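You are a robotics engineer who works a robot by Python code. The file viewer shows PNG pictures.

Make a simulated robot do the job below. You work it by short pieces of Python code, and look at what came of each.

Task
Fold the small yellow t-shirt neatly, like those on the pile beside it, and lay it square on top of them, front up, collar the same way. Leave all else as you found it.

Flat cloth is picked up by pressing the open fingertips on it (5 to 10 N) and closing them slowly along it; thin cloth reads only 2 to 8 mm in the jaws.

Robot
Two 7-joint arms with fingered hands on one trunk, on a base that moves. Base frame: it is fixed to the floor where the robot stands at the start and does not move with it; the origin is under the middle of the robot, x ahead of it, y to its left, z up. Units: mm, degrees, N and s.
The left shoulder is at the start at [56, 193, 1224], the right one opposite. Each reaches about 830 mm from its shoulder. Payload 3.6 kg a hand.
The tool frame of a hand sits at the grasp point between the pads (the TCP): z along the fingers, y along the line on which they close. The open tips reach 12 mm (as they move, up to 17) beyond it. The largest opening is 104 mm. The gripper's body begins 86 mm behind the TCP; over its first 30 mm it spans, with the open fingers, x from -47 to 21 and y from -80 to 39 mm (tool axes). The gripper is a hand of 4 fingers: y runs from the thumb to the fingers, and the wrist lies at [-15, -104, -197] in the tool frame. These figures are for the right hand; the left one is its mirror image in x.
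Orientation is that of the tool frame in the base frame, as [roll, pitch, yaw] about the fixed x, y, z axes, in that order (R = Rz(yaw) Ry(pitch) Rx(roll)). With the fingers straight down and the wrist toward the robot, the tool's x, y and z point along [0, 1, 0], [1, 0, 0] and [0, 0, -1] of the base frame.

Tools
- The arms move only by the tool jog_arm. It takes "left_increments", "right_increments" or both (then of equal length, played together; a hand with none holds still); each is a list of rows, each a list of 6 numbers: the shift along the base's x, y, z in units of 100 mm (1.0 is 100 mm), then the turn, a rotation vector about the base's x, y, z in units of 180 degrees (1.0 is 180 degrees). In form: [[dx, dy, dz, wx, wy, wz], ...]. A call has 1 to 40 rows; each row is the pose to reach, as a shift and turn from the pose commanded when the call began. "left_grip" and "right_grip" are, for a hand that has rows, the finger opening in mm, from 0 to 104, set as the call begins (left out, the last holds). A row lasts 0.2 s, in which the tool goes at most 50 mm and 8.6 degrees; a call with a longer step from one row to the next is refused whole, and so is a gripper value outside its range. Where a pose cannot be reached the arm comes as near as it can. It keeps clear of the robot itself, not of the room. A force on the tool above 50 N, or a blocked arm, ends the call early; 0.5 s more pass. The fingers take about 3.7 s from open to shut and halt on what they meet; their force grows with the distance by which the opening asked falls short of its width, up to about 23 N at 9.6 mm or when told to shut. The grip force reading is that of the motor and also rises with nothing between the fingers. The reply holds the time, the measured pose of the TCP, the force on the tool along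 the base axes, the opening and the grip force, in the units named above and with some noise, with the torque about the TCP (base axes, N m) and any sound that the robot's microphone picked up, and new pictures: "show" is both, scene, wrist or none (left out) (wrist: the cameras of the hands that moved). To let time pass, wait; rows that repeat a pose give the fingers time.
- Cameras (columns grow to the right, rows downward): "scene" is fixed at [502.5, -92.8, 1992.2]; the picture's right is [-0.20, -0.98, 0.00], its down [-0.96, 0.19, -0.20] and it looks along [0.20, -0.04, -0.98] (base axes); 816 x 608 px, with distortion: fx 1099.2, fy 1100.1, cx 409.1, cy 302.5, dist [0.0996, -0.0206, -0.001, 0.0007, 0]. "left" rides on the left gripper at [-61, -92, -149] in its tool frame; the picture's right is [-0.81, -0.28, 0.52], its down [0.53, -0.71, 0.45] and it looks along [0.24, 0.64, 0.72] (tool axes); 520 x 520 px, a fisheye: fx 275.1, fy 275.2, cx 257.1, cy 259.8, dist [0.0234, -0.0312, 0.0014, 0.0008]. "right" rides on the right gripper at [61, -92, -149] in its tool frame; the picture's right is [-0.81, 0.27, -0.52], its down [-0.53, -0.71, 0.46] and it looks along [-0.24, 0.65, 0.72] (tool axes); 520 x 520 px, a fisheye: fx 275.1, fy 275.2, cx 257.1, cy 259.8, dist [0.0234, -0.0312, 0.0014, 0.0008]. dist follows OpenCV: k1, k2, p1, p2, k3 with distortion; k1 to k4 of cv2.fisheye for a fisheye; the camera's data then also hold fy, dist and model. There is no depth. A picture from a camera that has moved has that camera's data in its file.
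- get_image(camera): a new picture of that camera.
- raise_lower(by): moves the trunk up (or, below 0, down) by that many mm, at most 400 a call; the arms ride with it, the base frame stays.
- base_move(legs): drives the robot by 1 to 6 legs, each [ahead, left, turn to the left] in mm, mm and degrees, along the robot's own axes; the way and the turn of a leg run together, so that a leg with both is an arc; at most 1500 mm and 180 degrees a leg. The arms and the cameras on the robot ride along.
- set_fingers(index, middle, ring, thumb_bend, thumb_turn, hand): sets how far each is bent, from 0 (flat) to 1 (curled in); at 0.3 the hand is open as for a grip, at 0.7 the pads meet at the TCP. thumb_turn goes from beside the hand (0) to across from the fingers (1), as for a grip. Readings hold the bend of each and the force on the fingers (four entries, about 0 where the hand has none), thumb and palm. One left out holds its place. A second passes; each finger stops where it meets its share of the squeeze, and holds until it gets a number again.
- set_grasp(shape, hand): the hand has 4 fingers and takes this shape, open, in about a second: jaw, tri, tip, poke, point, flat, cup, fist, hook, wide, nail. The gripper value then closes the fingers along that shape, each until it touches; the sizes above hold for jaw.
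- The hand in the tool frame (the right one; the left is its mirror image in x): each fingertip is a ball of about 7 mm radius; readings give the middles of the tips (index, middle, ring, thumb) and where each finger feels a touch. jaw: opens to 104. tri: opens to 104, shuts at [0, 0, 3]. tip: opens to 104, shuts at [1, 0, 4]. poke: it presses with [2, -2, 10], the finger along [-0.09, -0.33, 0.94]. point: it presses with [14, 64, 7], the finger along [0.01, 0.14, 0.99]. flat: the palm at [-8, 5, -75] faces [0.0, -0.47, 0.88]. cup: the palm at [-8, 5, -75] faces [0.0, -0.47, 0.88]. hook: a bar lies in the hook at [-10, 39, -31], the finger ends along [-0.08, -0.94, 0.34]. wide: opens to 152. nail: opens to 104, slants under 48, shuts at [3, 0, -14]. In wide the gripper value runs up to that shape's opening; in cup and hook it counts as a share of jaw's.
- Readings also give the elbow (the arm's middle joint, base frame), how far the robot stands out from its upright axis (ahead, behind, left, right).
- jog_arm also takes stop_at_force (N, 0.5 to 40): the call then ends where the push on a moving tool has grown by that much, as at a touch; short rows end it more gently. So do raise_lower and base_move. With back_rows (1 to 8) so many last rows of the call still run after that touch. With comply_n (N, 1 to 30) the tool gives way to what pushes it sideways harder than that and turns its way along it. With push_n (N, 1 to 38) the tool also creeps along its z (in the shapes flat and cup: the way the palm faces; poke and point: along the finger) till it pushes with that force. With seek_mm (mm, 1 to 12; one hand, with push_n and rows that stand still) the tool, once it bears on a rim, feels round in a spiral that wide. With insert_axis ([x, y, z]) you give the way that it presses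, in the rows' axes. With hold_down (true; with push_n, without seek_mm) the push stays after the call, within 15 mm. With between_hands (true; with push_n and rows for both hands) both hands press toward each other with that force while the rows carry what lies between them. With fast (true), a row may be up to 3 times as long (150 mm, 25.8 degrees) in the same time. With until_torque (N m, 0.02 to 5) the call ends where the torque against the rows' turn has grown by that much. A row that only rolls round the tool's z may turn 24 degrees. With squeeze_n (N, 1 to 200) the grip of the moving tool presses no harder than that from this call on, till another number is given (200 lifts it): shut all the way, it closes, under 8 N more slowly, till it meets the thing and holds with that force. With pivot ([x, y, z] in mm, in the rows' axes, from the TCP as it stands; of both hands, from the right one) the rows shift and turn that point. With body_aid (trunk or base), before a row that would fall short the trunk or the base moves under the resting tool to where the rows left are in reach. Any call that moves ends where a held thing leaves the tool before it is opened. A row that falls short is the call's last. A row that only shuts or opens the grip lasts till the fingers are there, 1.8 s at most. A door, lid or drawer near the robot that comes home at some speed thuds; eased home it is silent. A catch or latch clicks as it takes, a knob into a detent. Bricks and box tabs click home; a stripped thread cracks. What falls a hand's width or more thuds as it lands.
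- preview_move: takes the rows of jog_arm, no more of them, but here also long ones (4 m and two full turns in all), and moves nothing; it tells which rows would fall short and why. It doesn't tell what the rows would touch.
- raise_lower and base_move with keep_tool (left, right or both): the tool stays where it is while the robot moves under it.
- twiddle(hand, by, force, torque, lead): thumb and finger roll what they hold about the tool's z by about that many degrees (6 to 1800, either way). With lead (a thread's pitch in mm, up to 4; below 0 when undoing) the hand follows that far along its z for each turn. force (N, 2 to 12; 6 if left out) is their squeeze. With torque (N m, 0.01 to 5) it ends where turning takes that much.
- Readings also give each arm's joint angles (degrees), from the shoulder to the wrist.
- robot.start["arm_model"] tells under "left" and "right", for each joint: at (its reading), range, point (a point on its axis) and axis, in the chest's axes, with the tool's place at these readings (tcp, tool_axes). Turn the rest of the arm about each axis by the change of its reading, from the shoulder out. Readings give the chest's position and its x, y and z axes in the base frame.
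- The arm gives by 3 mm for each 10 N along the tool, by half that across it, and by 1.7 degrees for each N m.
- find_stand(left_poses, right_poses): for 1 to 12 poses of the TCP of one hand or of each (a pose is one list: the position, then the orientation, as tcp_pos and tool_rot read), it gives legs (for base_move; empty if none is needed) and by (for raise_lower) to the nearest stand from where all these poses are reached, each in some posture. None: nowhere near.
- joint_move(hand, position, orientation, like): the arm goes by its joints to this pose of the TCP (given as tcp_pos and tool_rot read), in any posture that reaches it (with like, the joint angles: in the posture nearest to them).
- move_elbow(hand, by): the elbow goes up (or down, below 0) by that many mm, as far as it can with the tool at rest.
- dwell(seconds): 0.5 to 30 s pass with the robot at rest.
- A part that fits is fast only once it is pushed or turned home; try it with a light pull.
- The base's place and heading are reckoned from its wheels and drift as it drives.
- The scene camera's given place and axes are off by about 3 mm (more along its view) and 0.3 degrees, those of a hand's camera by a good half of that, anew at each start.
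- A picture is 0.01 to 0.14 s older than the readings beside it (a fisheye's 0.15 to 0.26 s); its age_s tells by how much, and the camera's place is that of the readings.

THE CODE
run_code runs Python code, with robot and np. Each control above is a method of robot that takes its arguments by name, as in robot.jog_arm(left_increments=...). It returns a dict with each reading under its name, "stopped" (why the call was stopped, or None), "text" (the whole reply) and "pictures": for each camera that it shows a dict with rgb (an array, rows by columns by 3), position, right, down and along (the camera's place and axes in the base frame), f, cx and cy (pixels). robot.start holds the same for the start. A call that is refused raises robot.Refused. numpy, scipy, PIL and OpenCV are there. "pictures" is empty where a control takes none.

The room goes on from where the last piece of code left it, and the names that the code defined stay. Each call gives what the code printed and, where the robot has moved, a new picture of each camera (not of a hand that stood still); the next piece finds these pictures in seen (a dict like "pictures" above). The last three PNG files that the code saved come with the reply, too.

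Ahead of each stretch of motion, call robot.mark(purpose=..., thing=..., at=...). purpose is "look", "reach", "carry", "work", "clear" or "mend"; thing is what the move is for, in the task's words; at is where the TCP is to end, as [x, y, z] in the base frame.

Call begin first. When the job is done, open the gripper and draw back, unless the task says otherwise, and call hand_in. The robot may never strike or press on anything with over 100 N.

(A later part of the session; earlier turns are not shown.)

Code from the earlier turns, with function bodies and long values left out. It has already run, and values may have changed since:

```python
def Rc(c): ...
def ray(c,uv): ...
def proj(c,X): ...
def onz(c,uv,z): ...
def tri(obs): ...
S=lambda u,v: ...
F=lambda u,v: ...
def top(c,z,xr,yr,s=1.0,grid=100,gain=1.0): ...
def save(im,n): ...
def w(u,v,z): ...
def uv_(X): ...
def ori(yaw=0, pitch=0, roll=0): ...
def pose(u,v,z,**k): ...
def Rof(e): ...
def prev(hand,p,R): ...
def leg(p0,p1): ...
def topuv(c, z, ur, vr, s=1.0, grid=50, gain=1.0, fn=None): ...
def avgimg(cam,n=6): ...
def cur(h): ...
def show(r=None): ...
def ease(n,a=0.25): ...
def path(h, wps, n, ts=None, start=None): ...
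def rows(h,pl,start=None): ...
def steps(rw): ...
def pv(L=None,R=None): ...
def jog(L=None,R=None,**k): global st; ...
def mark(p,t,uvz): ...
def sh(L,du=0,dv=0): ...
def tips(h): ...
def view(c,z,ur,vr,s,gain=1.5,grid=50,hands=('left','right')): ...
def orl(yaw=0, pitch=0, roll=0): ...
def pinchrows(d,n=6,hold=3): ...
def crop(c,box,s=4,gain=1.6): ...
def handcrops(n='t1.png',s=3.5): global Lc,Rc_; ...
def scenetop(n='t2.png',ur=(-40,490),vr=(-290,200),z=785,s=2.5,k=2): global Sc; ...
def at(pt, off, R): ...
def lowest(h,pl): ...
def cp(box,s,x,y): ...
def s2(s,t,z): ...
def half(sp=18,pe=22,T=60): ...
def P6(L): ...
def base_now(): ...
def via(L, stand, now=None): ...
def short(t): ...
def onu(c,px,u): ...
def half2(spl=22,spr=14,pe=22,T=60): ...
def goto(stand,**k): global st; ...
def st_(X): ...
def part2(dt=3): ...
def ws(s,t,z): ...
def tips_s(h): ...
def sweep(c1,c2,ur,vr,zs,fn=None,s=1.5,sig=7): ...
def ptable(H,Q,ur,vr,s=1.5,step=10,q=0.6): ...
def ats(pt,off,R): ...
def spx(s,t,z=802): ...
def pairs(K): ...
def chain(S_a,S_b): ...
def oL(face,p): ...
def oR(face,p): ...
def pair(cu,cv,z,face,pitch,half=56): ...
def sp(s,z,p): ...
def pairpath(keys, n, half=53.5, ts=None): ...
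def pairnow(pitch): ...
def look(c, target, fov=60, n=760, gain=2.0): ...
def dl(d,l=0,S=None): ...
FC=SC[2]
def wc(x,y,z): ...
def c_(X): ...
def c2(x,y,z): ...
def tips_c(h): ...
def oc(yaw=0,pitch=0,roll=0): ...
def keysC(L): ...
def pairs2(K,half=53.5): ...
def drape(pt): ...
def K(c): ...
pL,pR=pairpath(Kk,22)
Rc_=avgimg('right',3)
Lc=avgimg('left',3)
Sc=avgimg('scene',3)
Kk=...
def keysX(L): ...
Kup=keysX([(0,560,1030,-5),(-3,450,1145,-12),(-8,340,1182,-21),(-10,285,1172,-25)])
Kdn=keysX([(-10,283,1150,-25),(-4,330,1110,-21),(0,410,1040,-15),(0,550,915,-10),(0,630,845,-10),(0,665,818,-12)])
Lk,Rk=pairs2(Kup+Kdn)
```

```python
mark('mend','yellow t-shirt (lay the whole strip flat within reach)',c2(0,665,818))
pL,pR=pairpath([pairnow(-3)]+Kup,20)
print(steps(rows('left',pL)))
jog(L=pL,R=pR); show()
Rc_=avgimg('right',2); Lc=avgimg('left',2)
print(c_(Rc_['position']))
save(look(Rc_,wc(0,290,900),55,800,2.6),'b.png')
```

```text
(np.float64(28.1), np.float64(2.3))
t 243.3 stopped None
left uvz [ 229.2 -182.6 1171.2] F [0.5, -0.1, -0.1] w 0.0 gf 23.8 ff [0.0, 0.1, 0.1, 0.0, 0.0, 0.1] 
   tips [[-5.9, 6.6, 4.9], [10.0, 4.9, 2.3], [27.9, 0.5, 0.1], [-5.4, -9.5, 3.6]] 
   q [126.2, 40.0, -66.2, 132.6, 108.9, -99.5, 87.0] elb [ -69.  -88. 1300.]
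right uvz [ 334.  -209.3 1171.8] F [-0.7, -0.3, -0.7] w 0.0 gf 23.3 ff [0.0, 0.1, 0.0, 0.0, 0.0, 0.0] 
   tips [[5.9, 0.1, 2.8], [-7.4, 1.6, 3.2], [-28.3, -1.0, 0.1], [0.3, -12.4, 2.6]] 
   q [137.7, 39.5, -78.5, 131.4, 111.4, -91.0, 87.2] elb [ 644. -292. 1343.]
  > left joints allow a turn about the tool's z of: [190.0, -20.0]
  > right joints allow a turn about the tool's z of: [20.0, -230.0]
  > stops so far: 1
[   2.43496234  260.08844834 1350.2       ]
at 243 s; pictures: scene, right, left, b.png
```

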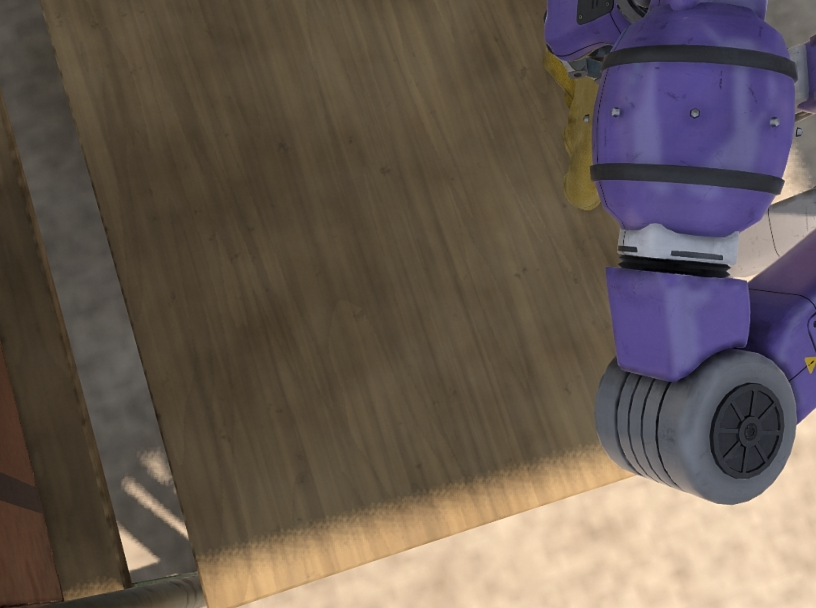

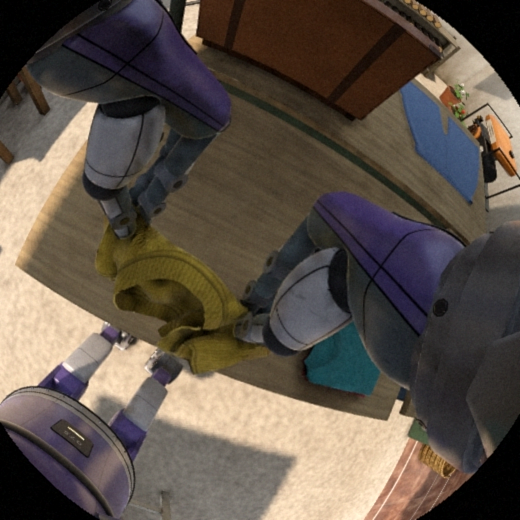

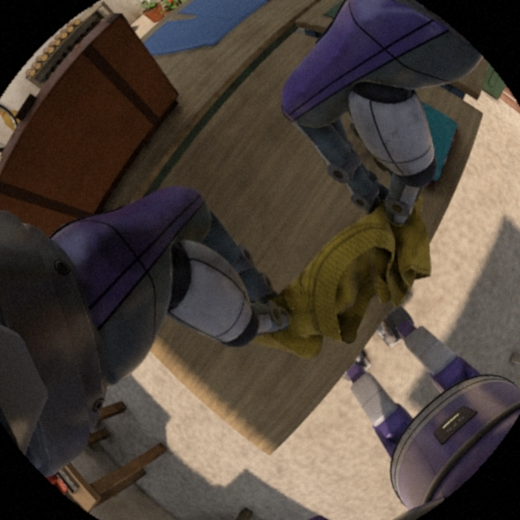

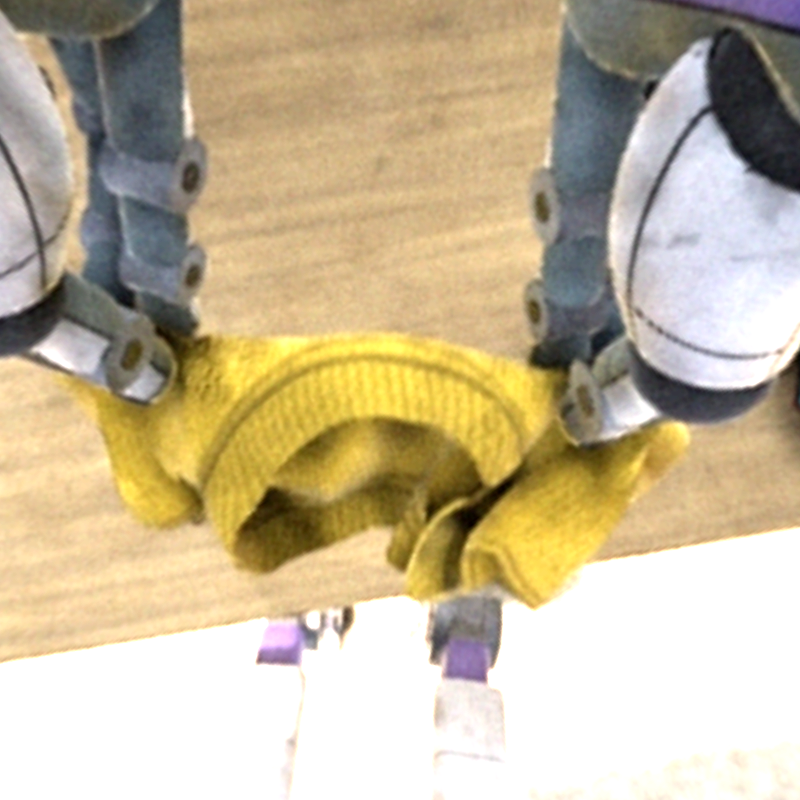

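```python
pL,pR=pairpath([pairnow(-25)]+Kdn,27)
print(steps(rows('left',pL)))
jog(L=pL,R=pR); show()
Rc_=avgimg('right',4); Lc=avgimg('left',4); Sc=avgimg('scene',4)
save(topuv(Sc,795,(-180,180),(240,720),s=1.9,grid=20,gain=1.5,fn=wc),'c.png')
save(np.hstack([topuv(c,800,(-140,140),(440,720),s=1.8,grid=20,gain=1.9,fn=wc) for c in (Lc,Rc_)]),'a.png')
```

```text
(np.float64(25.2), np.float64(1.7))
t 250.8 stopped None
left uvz [337.4 183.  818.8] F [0.0, -0.3, -0.1] w 0.0 gf 23.3 ff [0.0, 0.1, 0.0, 0.0, 0.0, 0.0] 
   tips [[-6.0, 7.1, 5.1], [9.8, 4.9, 3.1], [27.9, 0.5, 0.1], [-5.4, -9.5, 3.6]] 
   q [91.9, -0.3, -81.2, 18.7, 77.3, -48.1, 7.7] elb [ 147.  -96. 1121.]
right uvz [440.2 155.2 817.8] F [0.2, -1.0, -0.3] w 0.0 gf 23.0 ff [0.1, 0.1, 0.1, 0.1, 0.1, 0.1] 
   tips [[5.2, 0.2, 3.4], [-7.4, 1.6, 3.2], [-28.3, -1.0, 0.1], [0.3, -12.4, 2.6]] 
   q [93.4, 3.4, -91.7, 25.0, 83.9, -46.1, 14.6] elb [ 480. -182. 1124.]
  > left joints allow a turn about the tool's z of: [0.0, -20.0]
  > right joints allow a turn about the tool's z of: [20.0, 0.0]
  > stops so far: 1
at 251 s; pictures: scene, right, left, c.png, a.png
```

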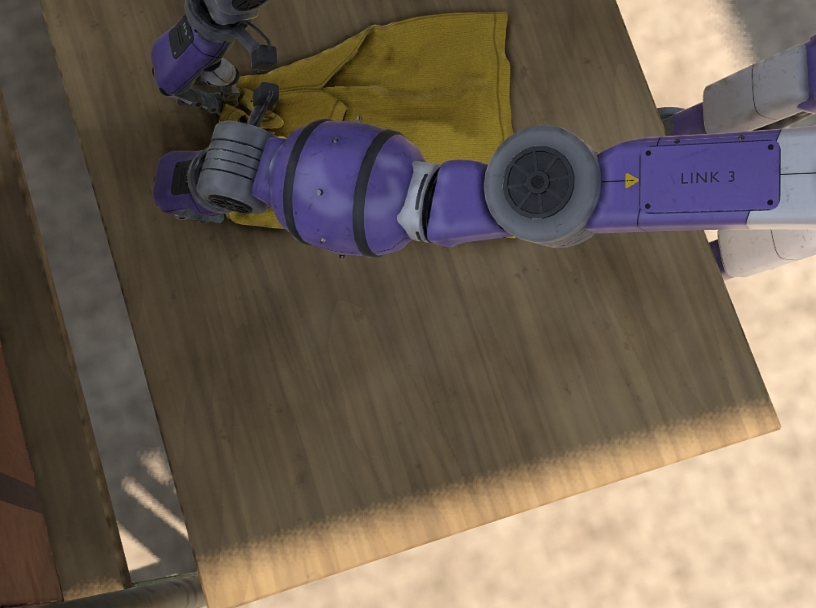

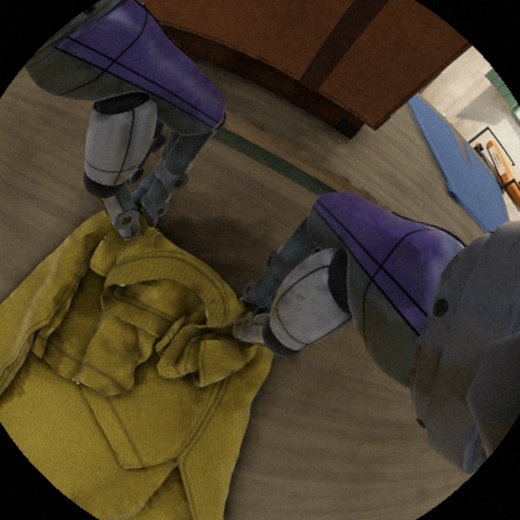

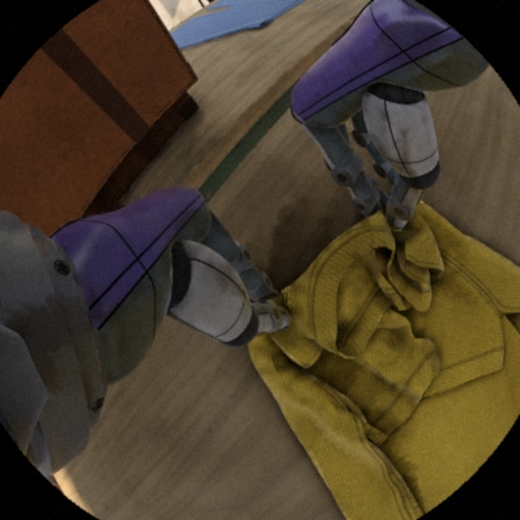

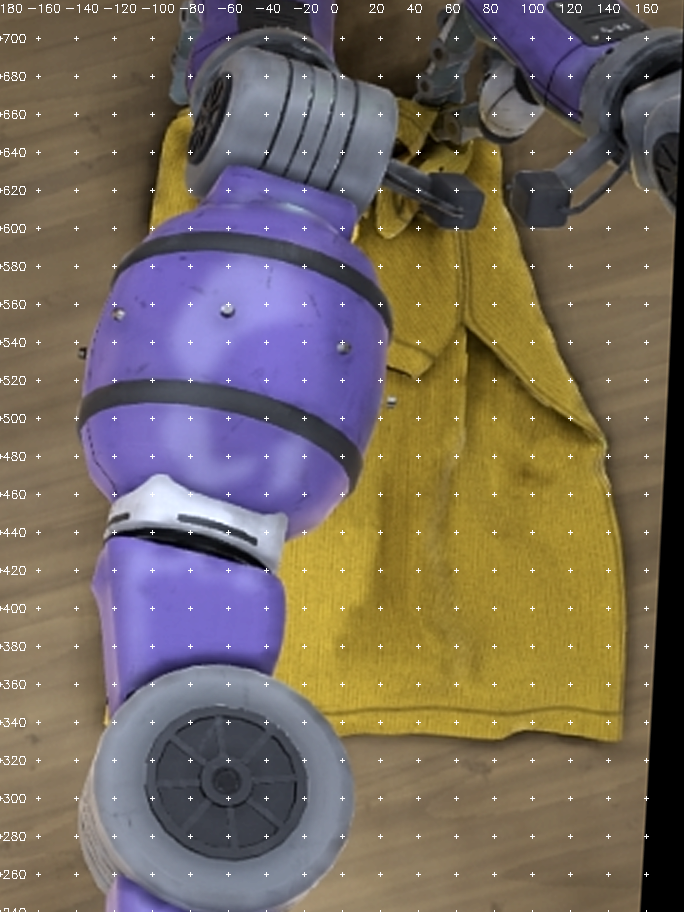

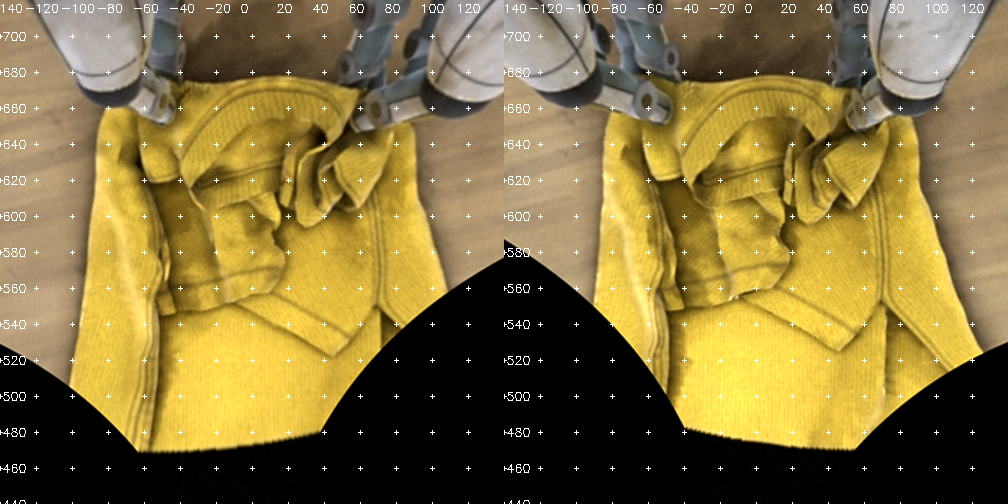

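```python
KL=[(c2(-54,660,860),oL(FC,-10)),(c2(-85,540,900),oc(-45,0,-3)),(c2(-90,390,865),oc(-80,8,0))]
KR=[(c2(54,660,860),oR(FC,-10)),(c2(105,540,900),oc(45,0,3)),(c2(138,380,850),oc(85,0,0))]
KL2=[(c2(-85,370,800),oc(-85,8,0)),(c2(-55,370,840),oc(-85,8,0)),(c2(-20,370,805),oc(-85,8,0))]
KR2=[(c2(138,365,794),oc(88,0,0)),(c2(85,365,850),oc(88,0,0)),(c2(20,365,805),oc(88,0,0))]
print(short(pv(KL,KR)))
print(short(pv(KL+KL2,KR+[KR2[0]]*3)))
print(short(pv(KL+[(c2(-150,390,880),oc(-80,8,0))]*3,KR+KR2)))
```

```text
every row is in reach
every row is in reach
every row is in reach
at 252 s; pictures: scene
```

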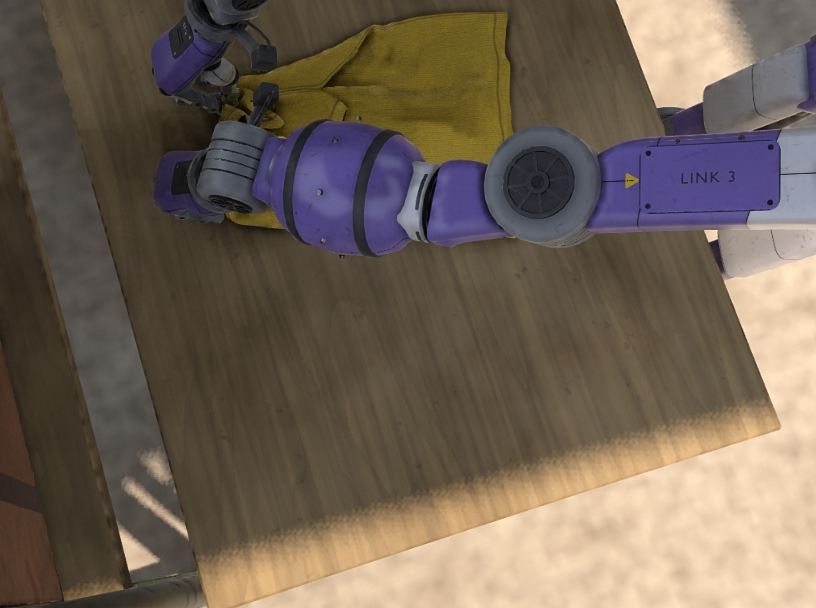

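```python
mark('mend','yellow t-shirt side flaps (fold them in again)',c2(138,365,794))
pL=[cur('left')]*3+path('left',KL,17); pR=[cur('right')]*3+path('right',KR,17)
print(steps(rows('left',pL)),steps(rows('right',pR)))
jog(L=pL,R=pR,left_grip=40,right_grip=44); show()
Rc_=avgimg('right',4); Lc=avgimg('left',4); Sc=avgimg('scene',4)
save(topuv(Sc,792,(-180,180),(280,720),s=2.1,grid=20,gain=1.5,fn=wc),'c.png')
save(np.hstack([topuv(c,795,(-150,170),(300,600),s=1.6,grid=20,gain=1.9,fn=wc) for c in (Lc,Rc_)]),'a.png')
save(look(Lc,wc(-85,390,795),55,800,2.0),'b.png')
```

```text
(np.float64(26.4), np.float64(5.7)) (np.float64(28.8), np.float64(6.2))
t 256.9 stopped None
left uvz [230.5 -73.8 865. ] F [0.2, 0.4, -0.2] w 41.4 gf 0.1 ff [0.0, 0.1, 0.1, 0.0, 0.1, 0.1] 
   tips [[-6.6, 28.5, 4.1], [10.8, 27.8, 3.3], [28.1, 27.6, -0.3], [0.7, -28.4, 2.9]] 
   q [81.5, 58.1, -87.3, 114.3, 90.5, -35.2, -36.6] elb [-157. -150. 1130.]
right uvz [ 449.  -141.6  850.5] F [-0.2, -0.6, 0.0] w 44.5 gf 0.1 ff [0.0, 0.0, 0.0, 0.0, 0.1, 0.0] 
   tips [[6.3, 29.0, 4.6], [-11.2, 29.8, 4.1], [-26.1, 29.7, -0.1], [0.0, -29.8, 3.1]] 
   q [91.9, 61.3, -99.5, 112.9, 96.4, -38.7, -45.4] elb [ 708. -381. 1160.]
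  > left joints allow a turn about the tool's z of: [180.0, -10.0]
  > right joints allow a turn about the tool's z of: [170.0, -170.0]
  > stops so far: 1
at 257 s; pictures: scene, right, left, c.png, a.png, b.png
```

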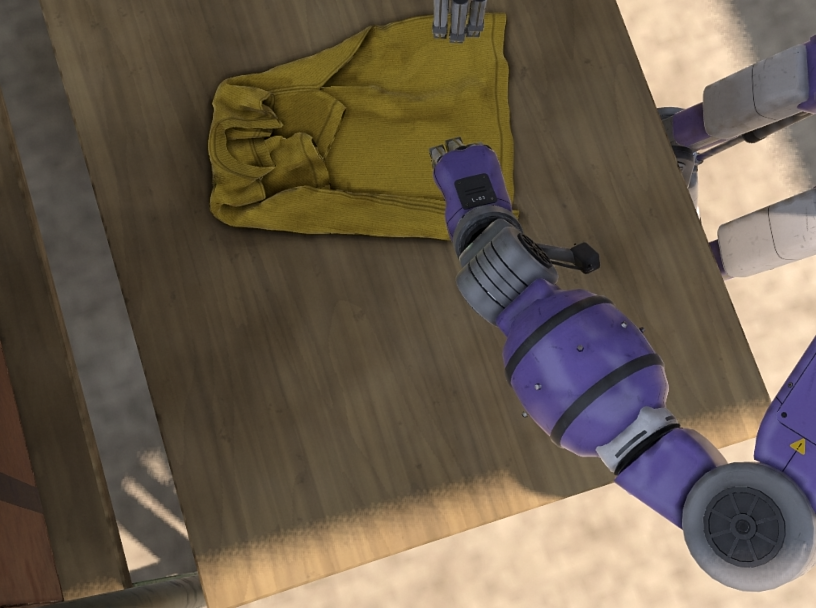

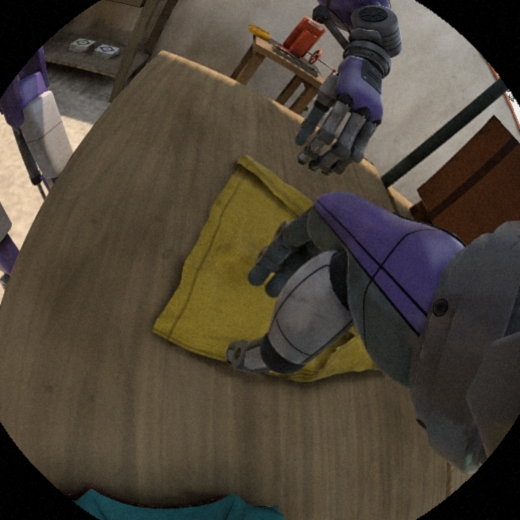

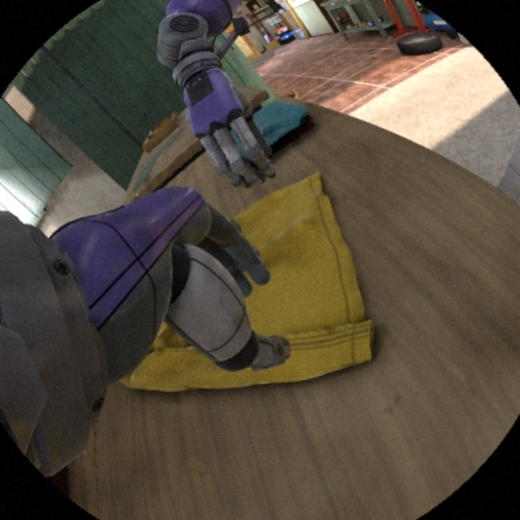

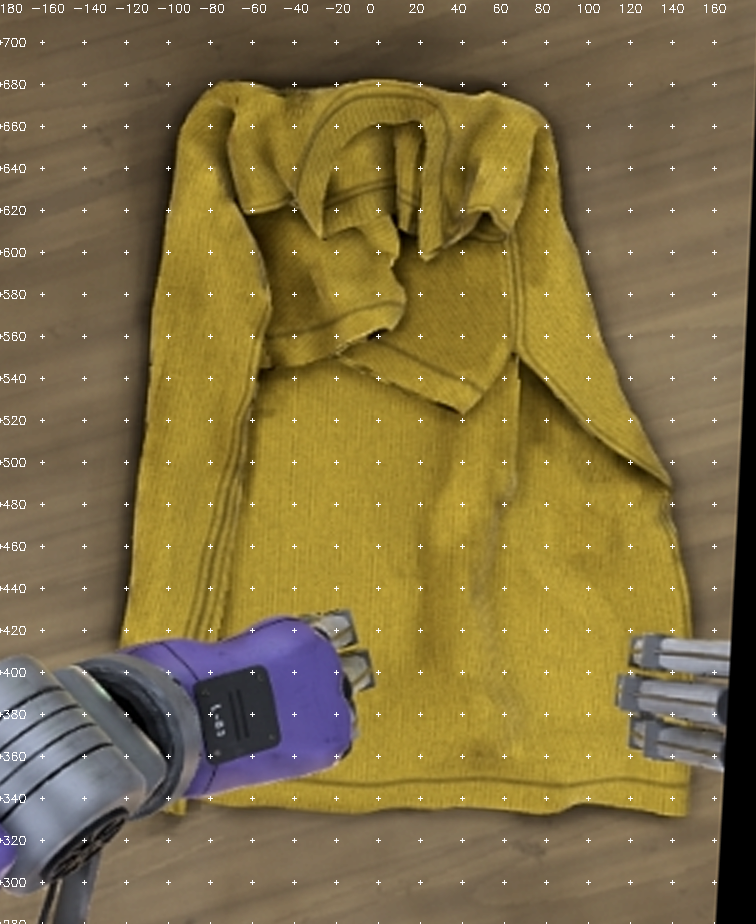

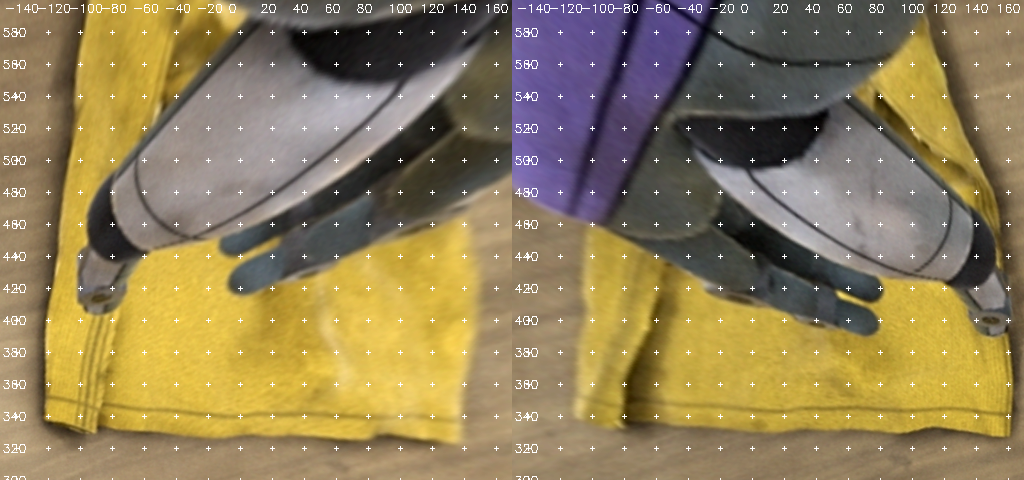

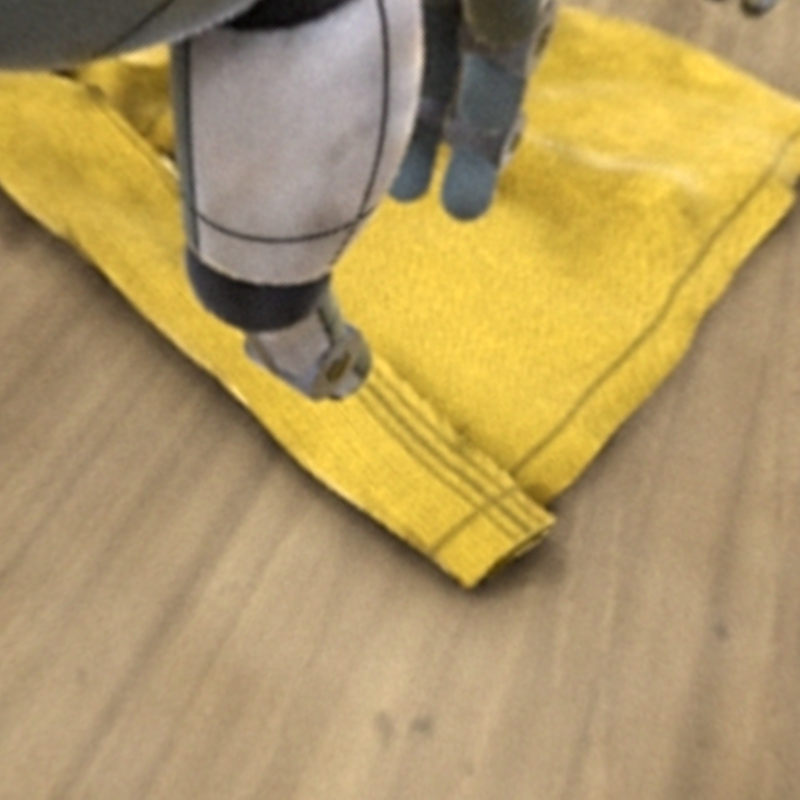

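```python
Rc_=avgimg('right',8); Lc=avgimg('left',8)
print(c_(Lc['position']),c_(Rc_['position']))
save(look(Rc_,wc(-85,380,795),22,700,2.0),'a.png')
save(look(Lc,wc(-95,360,795),26,700,2.0),'b.png')
ims=[]
for z in (788,800):
    ims.append(np.hstack([topuv(c,z,(-140,-40),(320,440),s=3.3,grid=10,gain=1.7,fn=wc) for c in (Lc,Rc_,Sc)]))
save(np.vstack(ims),'c.png')
```

```text
[-190.73455894  309.55900573  999.4       ] [224.32560647 310.94070541 998.9       ]
at 257 s; pictures: a.png, b.png, c.png
```

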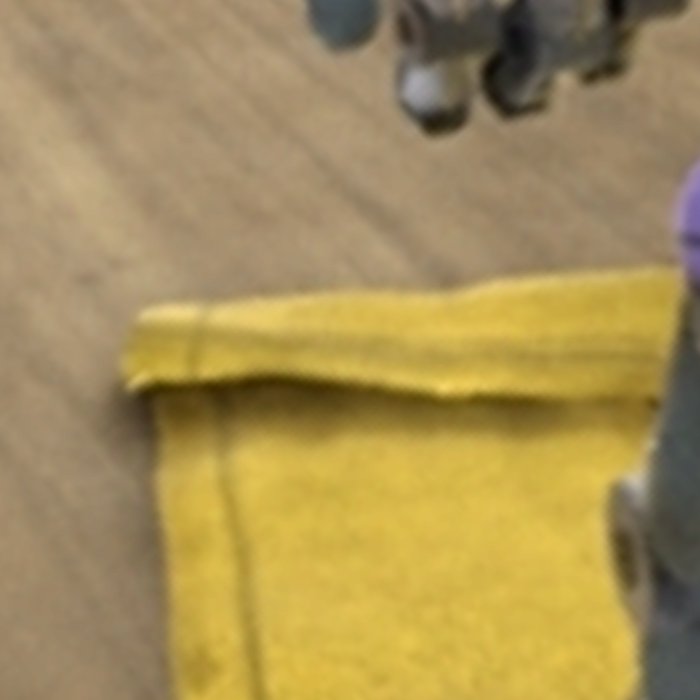

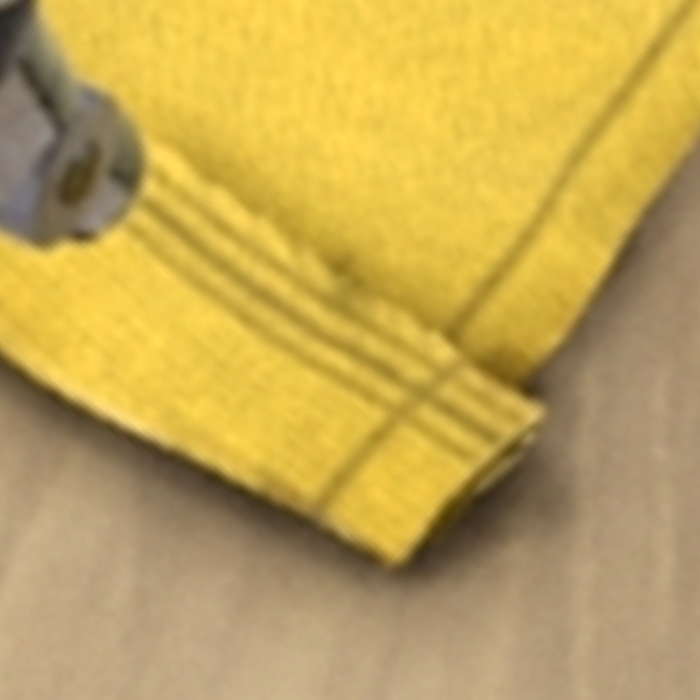

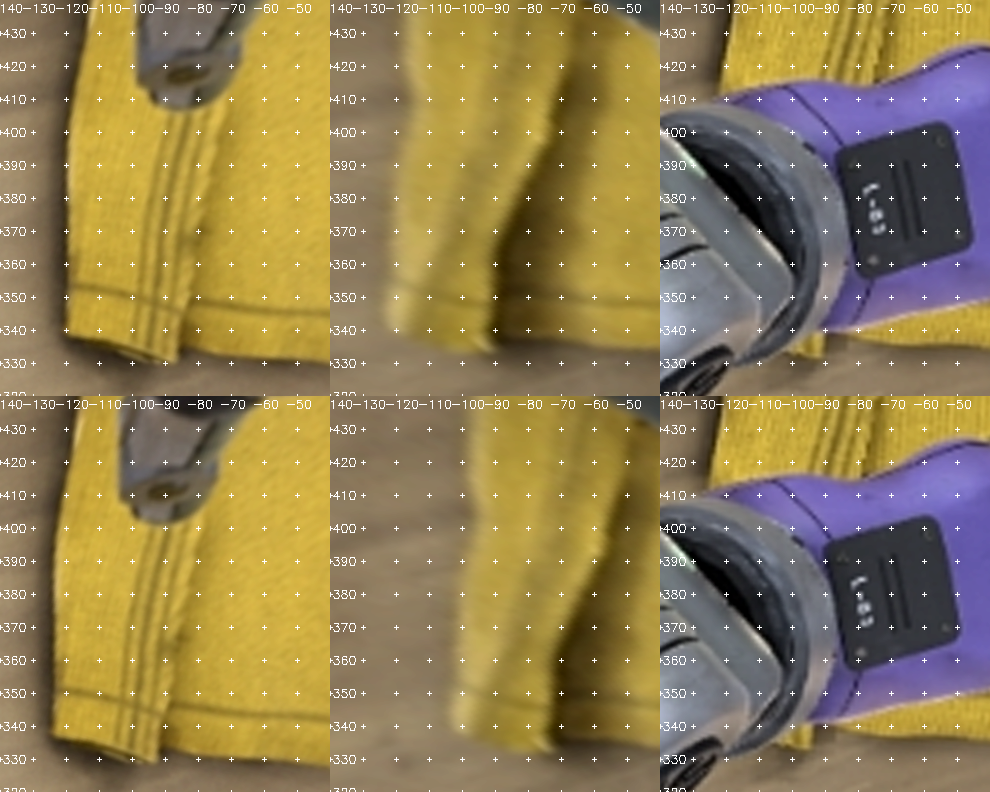

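```python
oLs=oc(-86,0,0); oRs=oc(88,0,0)
KL=[(c2(20,455,880),oc(-84,4,0)),(c2(140,470,850),oLs),(c2(150,470,825),oLs)]
KR=[(c2(150,368,840),oRs),(c2(153,363,832),oRs),(c2(154,362,825),oRs)]
KL2=[(c2(150,468,794),oLs),(c2(80,472,860),oLs),(c2(5,480,805),oLs)]
KR2=[(c2(154,362,794),oRs),(c2(70,366,870),oRs),(c2(-10,372,805),oRs)]
print(short(pv(KL+KL2,KR+KR2)))
```

```text
every row is in reach
at 257 s; pictures: scene
```

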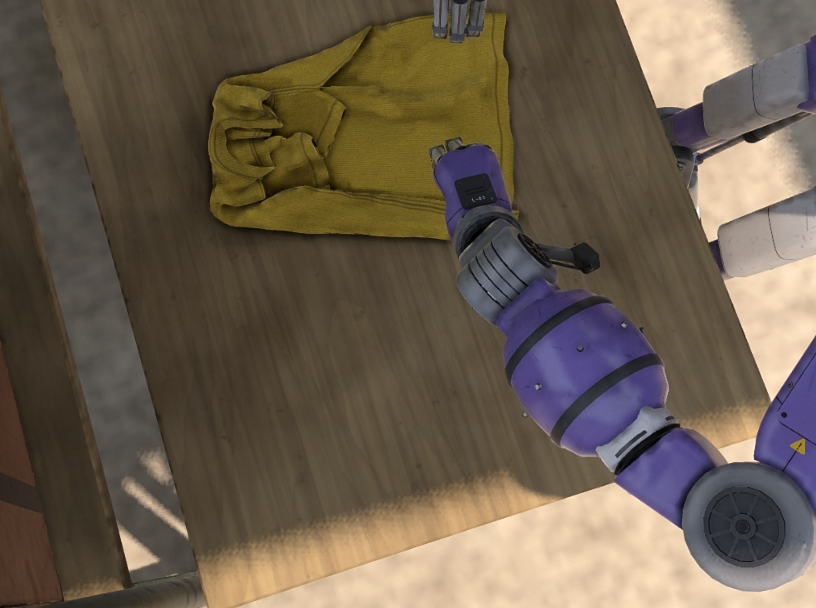

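```python
mark('reach','yellow t-shirt right side seam',c2(154,362,794))
pL=path('left',KL,12); pR=path('right',KR,12)
print(steps(rows('left',pL)))
jog(L=pL,R=pR,left_grip=28,right_grip=28); show()
Rc_=avgimg('right',4); Lc=avgimg('left',4)
save(np.hstack([topuv(c,786,(70,200),(320,570),s=3.6,grid=10,gain=1.8,fn=wc) for c in (Lc,Rc_)]),'a.png')
print(tips_c('left').round(),tips_c('right').round(),c_(Lc['position']).round())
```

```text
(np.float64(32.2), np.float64(1.2))
t 259.7 stopped None
left uvz [483.9 -57.7 824.4] F [-0.1, -0.3, 0.0] w 28.3 gf 0.0 ff [0.0, 0.0, 0.0, 0.1, 0.1, 0.0] 
   tips [[-6.5, 20.6, 4.3], [10.7, 21.0, 3.3], [28.2, 21.4, 0.1], [0.6, -22.6, 3.1]] 
   q [87.9, 5.7, -91.7, 68.3, 86.4, -43.6, -29.8] elb [ 113.  -97. 1095.]
right uvz [ 460.5 -163.   824.7] F [-0.4, -0.6, -0.1] w 26.9 gf 0.0 ff [0.0, 0.0, 0.0, 0.1, 0.1, 0.0] 
   tips [[6.4, 20.7, 4.9], [-11.0, 20.7, 3.5], [-27.4, 21.5, 0.2], [-0.3, -21.8, 3.2]] 
   q [88.0, 62.9, -99.8, 111.5, 98.8, -37.9, -54.5] elb [ 710. -393. 1152.]
  > left joints allow a turn about the tool's z of: [40.0, -70.0]
  > right joints allow a turn about the tool's z of: [20.0, -90.0]
  > stops so far: 1
[[171. 465. 820.]
 [170. 482. 821.]
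 [170. 500. 824.]
 [128. 469. 821.]] [[134. 357. 820.]
 [134. 374. 821.]
 [134. 390. 825.]
 [176. 362. 822.]] [ 62. 403. 973.]
at 260 s; pictures: scene, right, left, a.png
```

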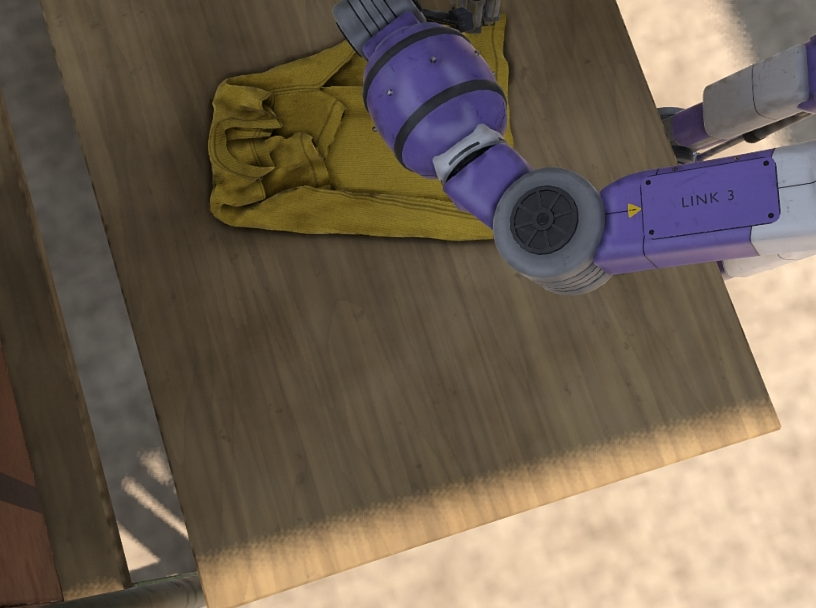

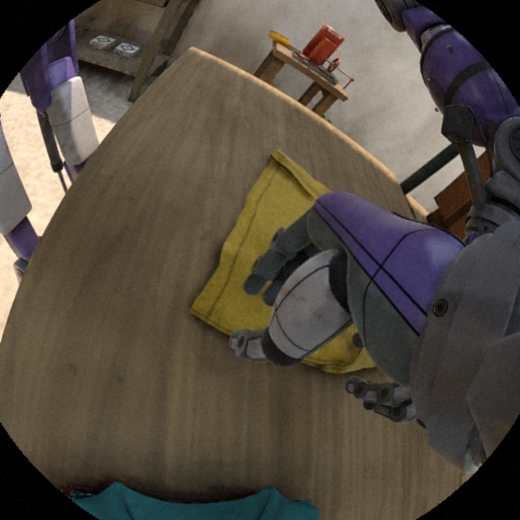

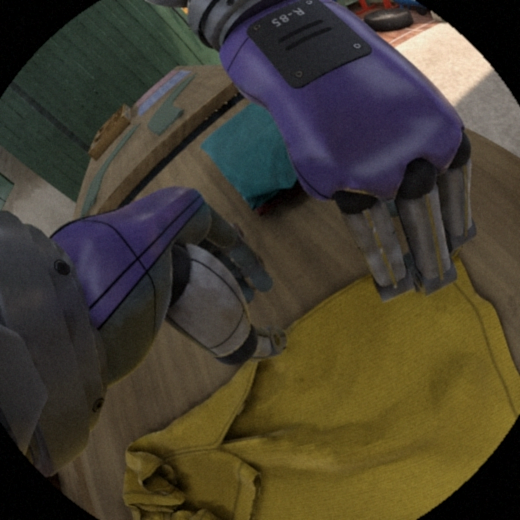

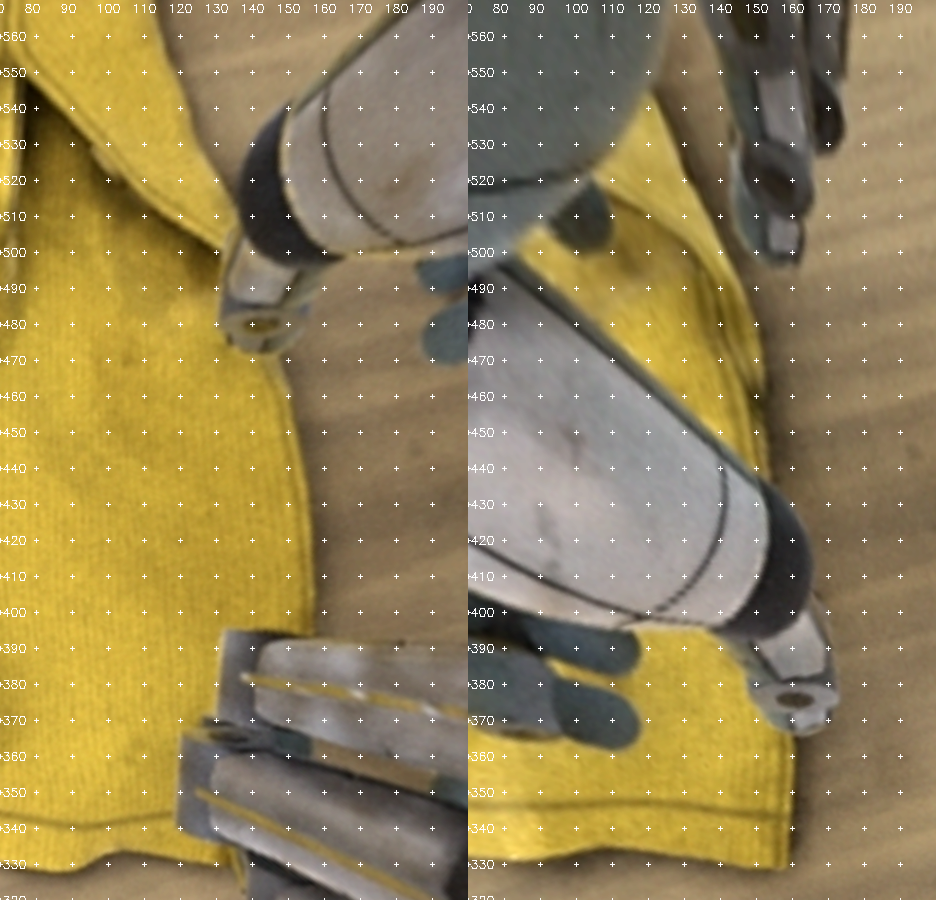

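```python
pL=path('left',[(c2(149,468,792),oLs)],5); pR=path('right',[(c2(157,362,792),oRs)],5)
jog(L=pL,R=pR,stop_at_force=4); show()
z3=[[0.]*6]*3
st=robot.jog_arm(left_increments=z3,right_increments=z3,push_n=6); show()
st=robot.jog_arm(left_increments=pinchrows([0,0,0],4,3),right_increments=pinchrows([0,0,0],4,3),left_grip=0,right_grip=0,push_n=6); show()
Rc_=avgimg('right',3); Lc=avgimg('left',3)
save(np.hstack([look(Lc,wc(145,470,795),45,500,2.0),look(Rc_,wc(150,365,795),45,500,2.0)]),'a.png')
```

```text
t 261.6 stopped None
left uvz [482.3 -59.3 793.1] F [0.6, -0.2, 1.6] w 28.3 gf 0.0 ff [0.0, 0.0, 0.0, 0.1, 0.0, 0.0] 
   tips [[-6.5, 20.6, 4.3], [10.7, 21.0, 3.3], [28.2, 21.4, 0.1], [-0.4, -21.7, 3.2]] 
   q [84.3, 4.3, -91.6, 63.8, 86.3, -41.8, -34.1] elb [ 119. -108. 1077.]
right uvz [ 462.1 -163.8  793.1] F [-0.9, -0.4, 2.3] w 27.3 gf 0.1 ff [0.0, 0.1, 0.0, 0.0, 0.1, 0.0] 
   tips [[6.4, 20.7, 4.9], [-11.0, 20.7, 3.5], [-27.4, 21.5, 0.2], [-0.3, -21.8, 3.2]] 
   q [83.8, 60.7, -99.8, 106.9, 99.6, -35.3, -58.8] elb [ 703. -388. 1137.]
  > left joints allow a turn about the tool's z of: [30.0, -10.0]
  > right joints allow a turn about the tool's z of: [10.0, -90.0]
  > stops so far: 1
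t 262.7 stopped None
left uvz [482.7 -58.8 792.9] F [0.5, -0.2, 6.1] w 28.3 gf 0.0 ff [0.0, 0.1, 0.0, 0.0, 0.0, 0.0] 
   tips [[-6.5, 20.6, 4.3], [10.7, 21.0, 3.3], [28.2, 21.4, 0.1], [-0.4, -21.7, 3.2]] 
   q [84.3, 4.0, -91.6, 63.4, 86.3, -41.9, -34.1] elb [ 120. -108. 1077.]
right uvz [ 461.9 -163.9  792.5] F [-0.6, -1.5, 7.6] w 27.1 gf 0.0 ff [0.0, 0.0, 0.1, 0.0, 0.1, 0.0] 
   tips [[4.8, 21.0, 4.0], [-11.0, 20.7, 3.5], [-27.4, 21.5, 0.2], [-0.3, -21.8, 3.2]] 
   q [83.6, 60.7, -99.7, 106.8, 99.9, -35.2, -59.3] elb [ 703. -388. 1136.]
  > left joints allow a turn about the tool's z of: [30.0, -10.0]
  > right joints allow a turn about the tool's z of: [10.0, -90.0]
  > stops so far: 1
t 265.8 stopped None
left uvz [482.3 -58.1 793.2] F [-0.1, 1.0, 6.6] w 0.0 gf 23.1 ff [0.1, 0.0, 0.0, 0.1, 0.0, 0.0] 
   tips [[-6.1, 4.6, 5.5], [12.8, 2.5, 3.2], [28.3, 0.1, 0.6], [0.1, -8.3, 4.4]] 
   q [84.2, 4.2, -91.5, 63.6, 86.2, -41.7, -34.2] elb [ 119. -108. 1077.]
right uvz [ 462.  -163.7  792.1] F [-0.1, -1.0, 4.5] w 0.0 gf 22.9 ff [0.0, 0.1, 0.1, 0.0, 0.1, 0.1] 
   tips [[5.4, 0.5, 3.8], [-12.1, 0.2, 4.5], [-27.3, 0.0, 0.8], [-3.5, -0.8, 2.9]] 
   q [83.6, 60.6, -99.7, 106.8, 99.3, -35.2, -58.7] elb [ 703. -388. 1136.]
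  > left joints allow a turn about the tool's z of: [30.0, -10.0]
  > right joints allow a turn about the tool's z of: [10.0, -90.0]
  > stops so far: 1
at 266 s; pictures: scene, right, left, a.png
```

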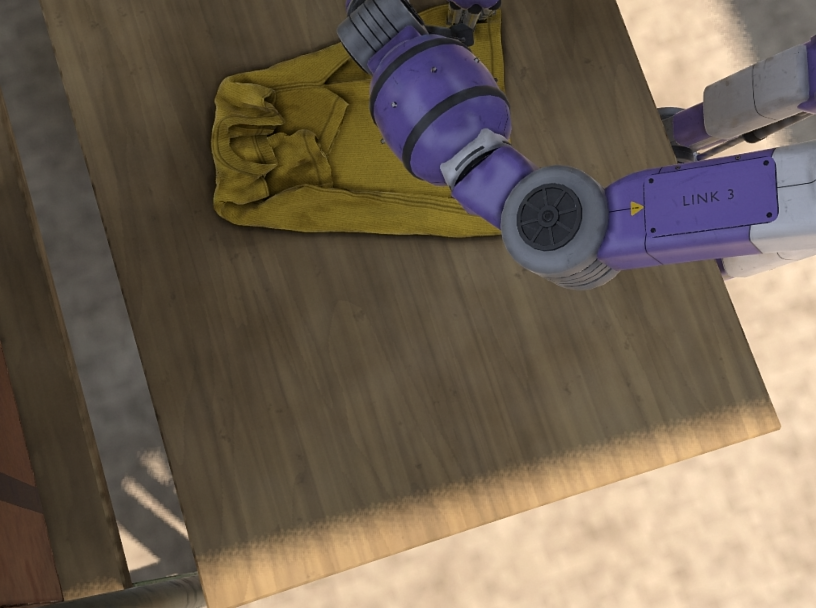

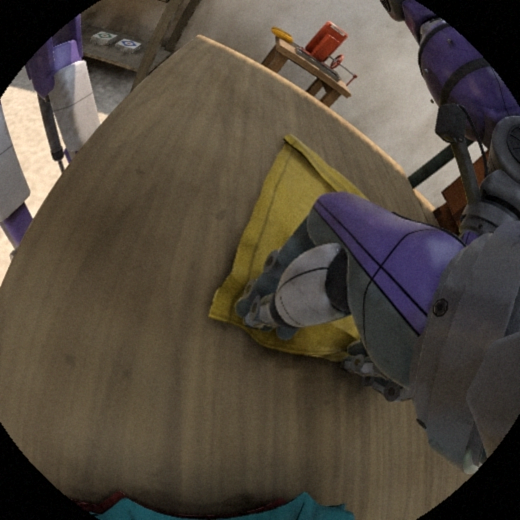

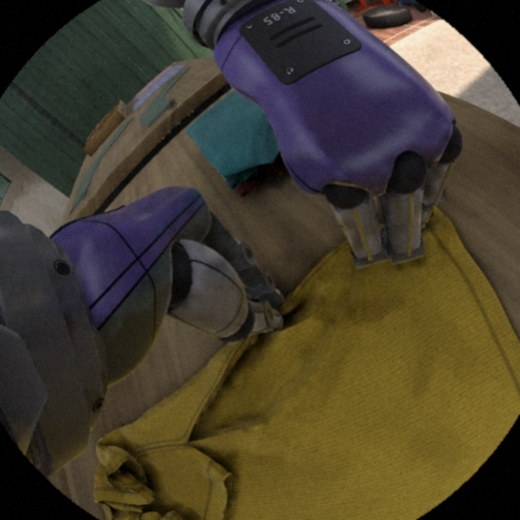

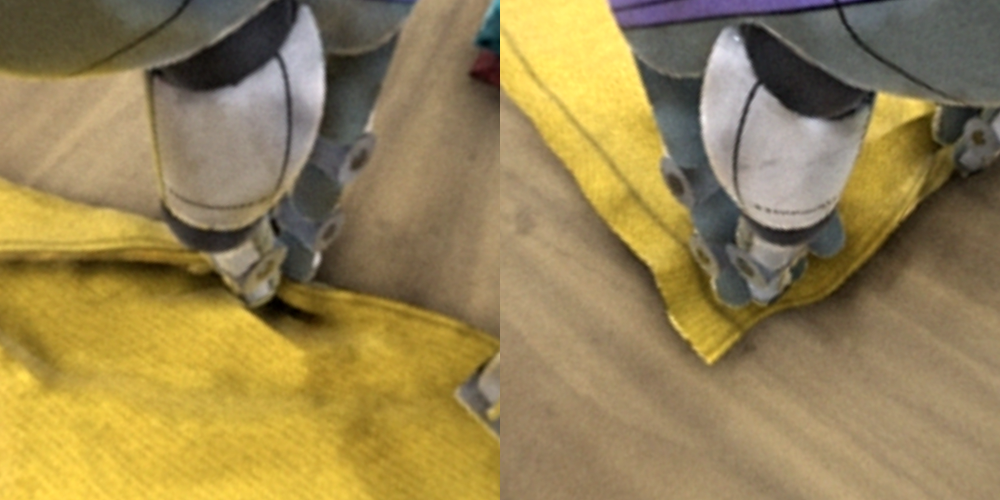

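```python
mark('mend','yellow t-shirt right hem corner (grip again)',c2(148,362,793))
pR=path('right',[(c2(155,362,808),oRs)],3); pR+=[pR[-1]]*2
jog(R=pR,right_grip=30); show()
Rc_=avgimg('right',4); Lc=avgimg('left',4)
save(np.hstack([topuv(c,786,(70,200),(320,500),s=3.6,grid=10,gain=1.8,fn=wc) for c in (Lc,Rc_)]),'a.png')
print(tips_c('right').round())
```

```text
t 267.0 stopped None
left uvz [482.5 -58.  793.2] F [-0.2, 0.8, 6.0] w 0.0 gf 22.9 ff [0.1, 0.1, 0.1, 0.1, 0.0, 0.1] 
   tips [[-6.1, 4.6, 5.5], [12.8, 2.5, 3.2], [28.3, 0.1, 0.6], [0.1, -8.3, 4.4]] 
   q [84.3, 4.2, -91.5, 63.6, 86.2, -41.8, -34.2] elb [ 119. -108. 1077.]
right uvz [ 461.5 -163.7  805.6] F [-0.2, -0.4, 0.1] w 28.8 gf 0.0 ff [0.0, 0.1, 0.0, 0.0, 0.1, 0.0] 
   tips [[6.3, 22.2, 3.7], [-11.4, 21.5, 4.0], [-28.7, 22.2, 0.7], [-0.2, -24.1, 3.2]] 
   q [84.9, 61.6, -99.1, 108.8, 98.9, -36.7, -56.4] elb [ 706. -391. 1142.]
  > right joints allow a turn about the tool's z of: [20.0, -90.0]
  > stops so far: 1
[[133. 356. 802.]
 [135. 374. 802.]
 [135. 391. 805.]
 [180. 361. 802.]]
at 267 s; pictures: scene, right, a.png
```

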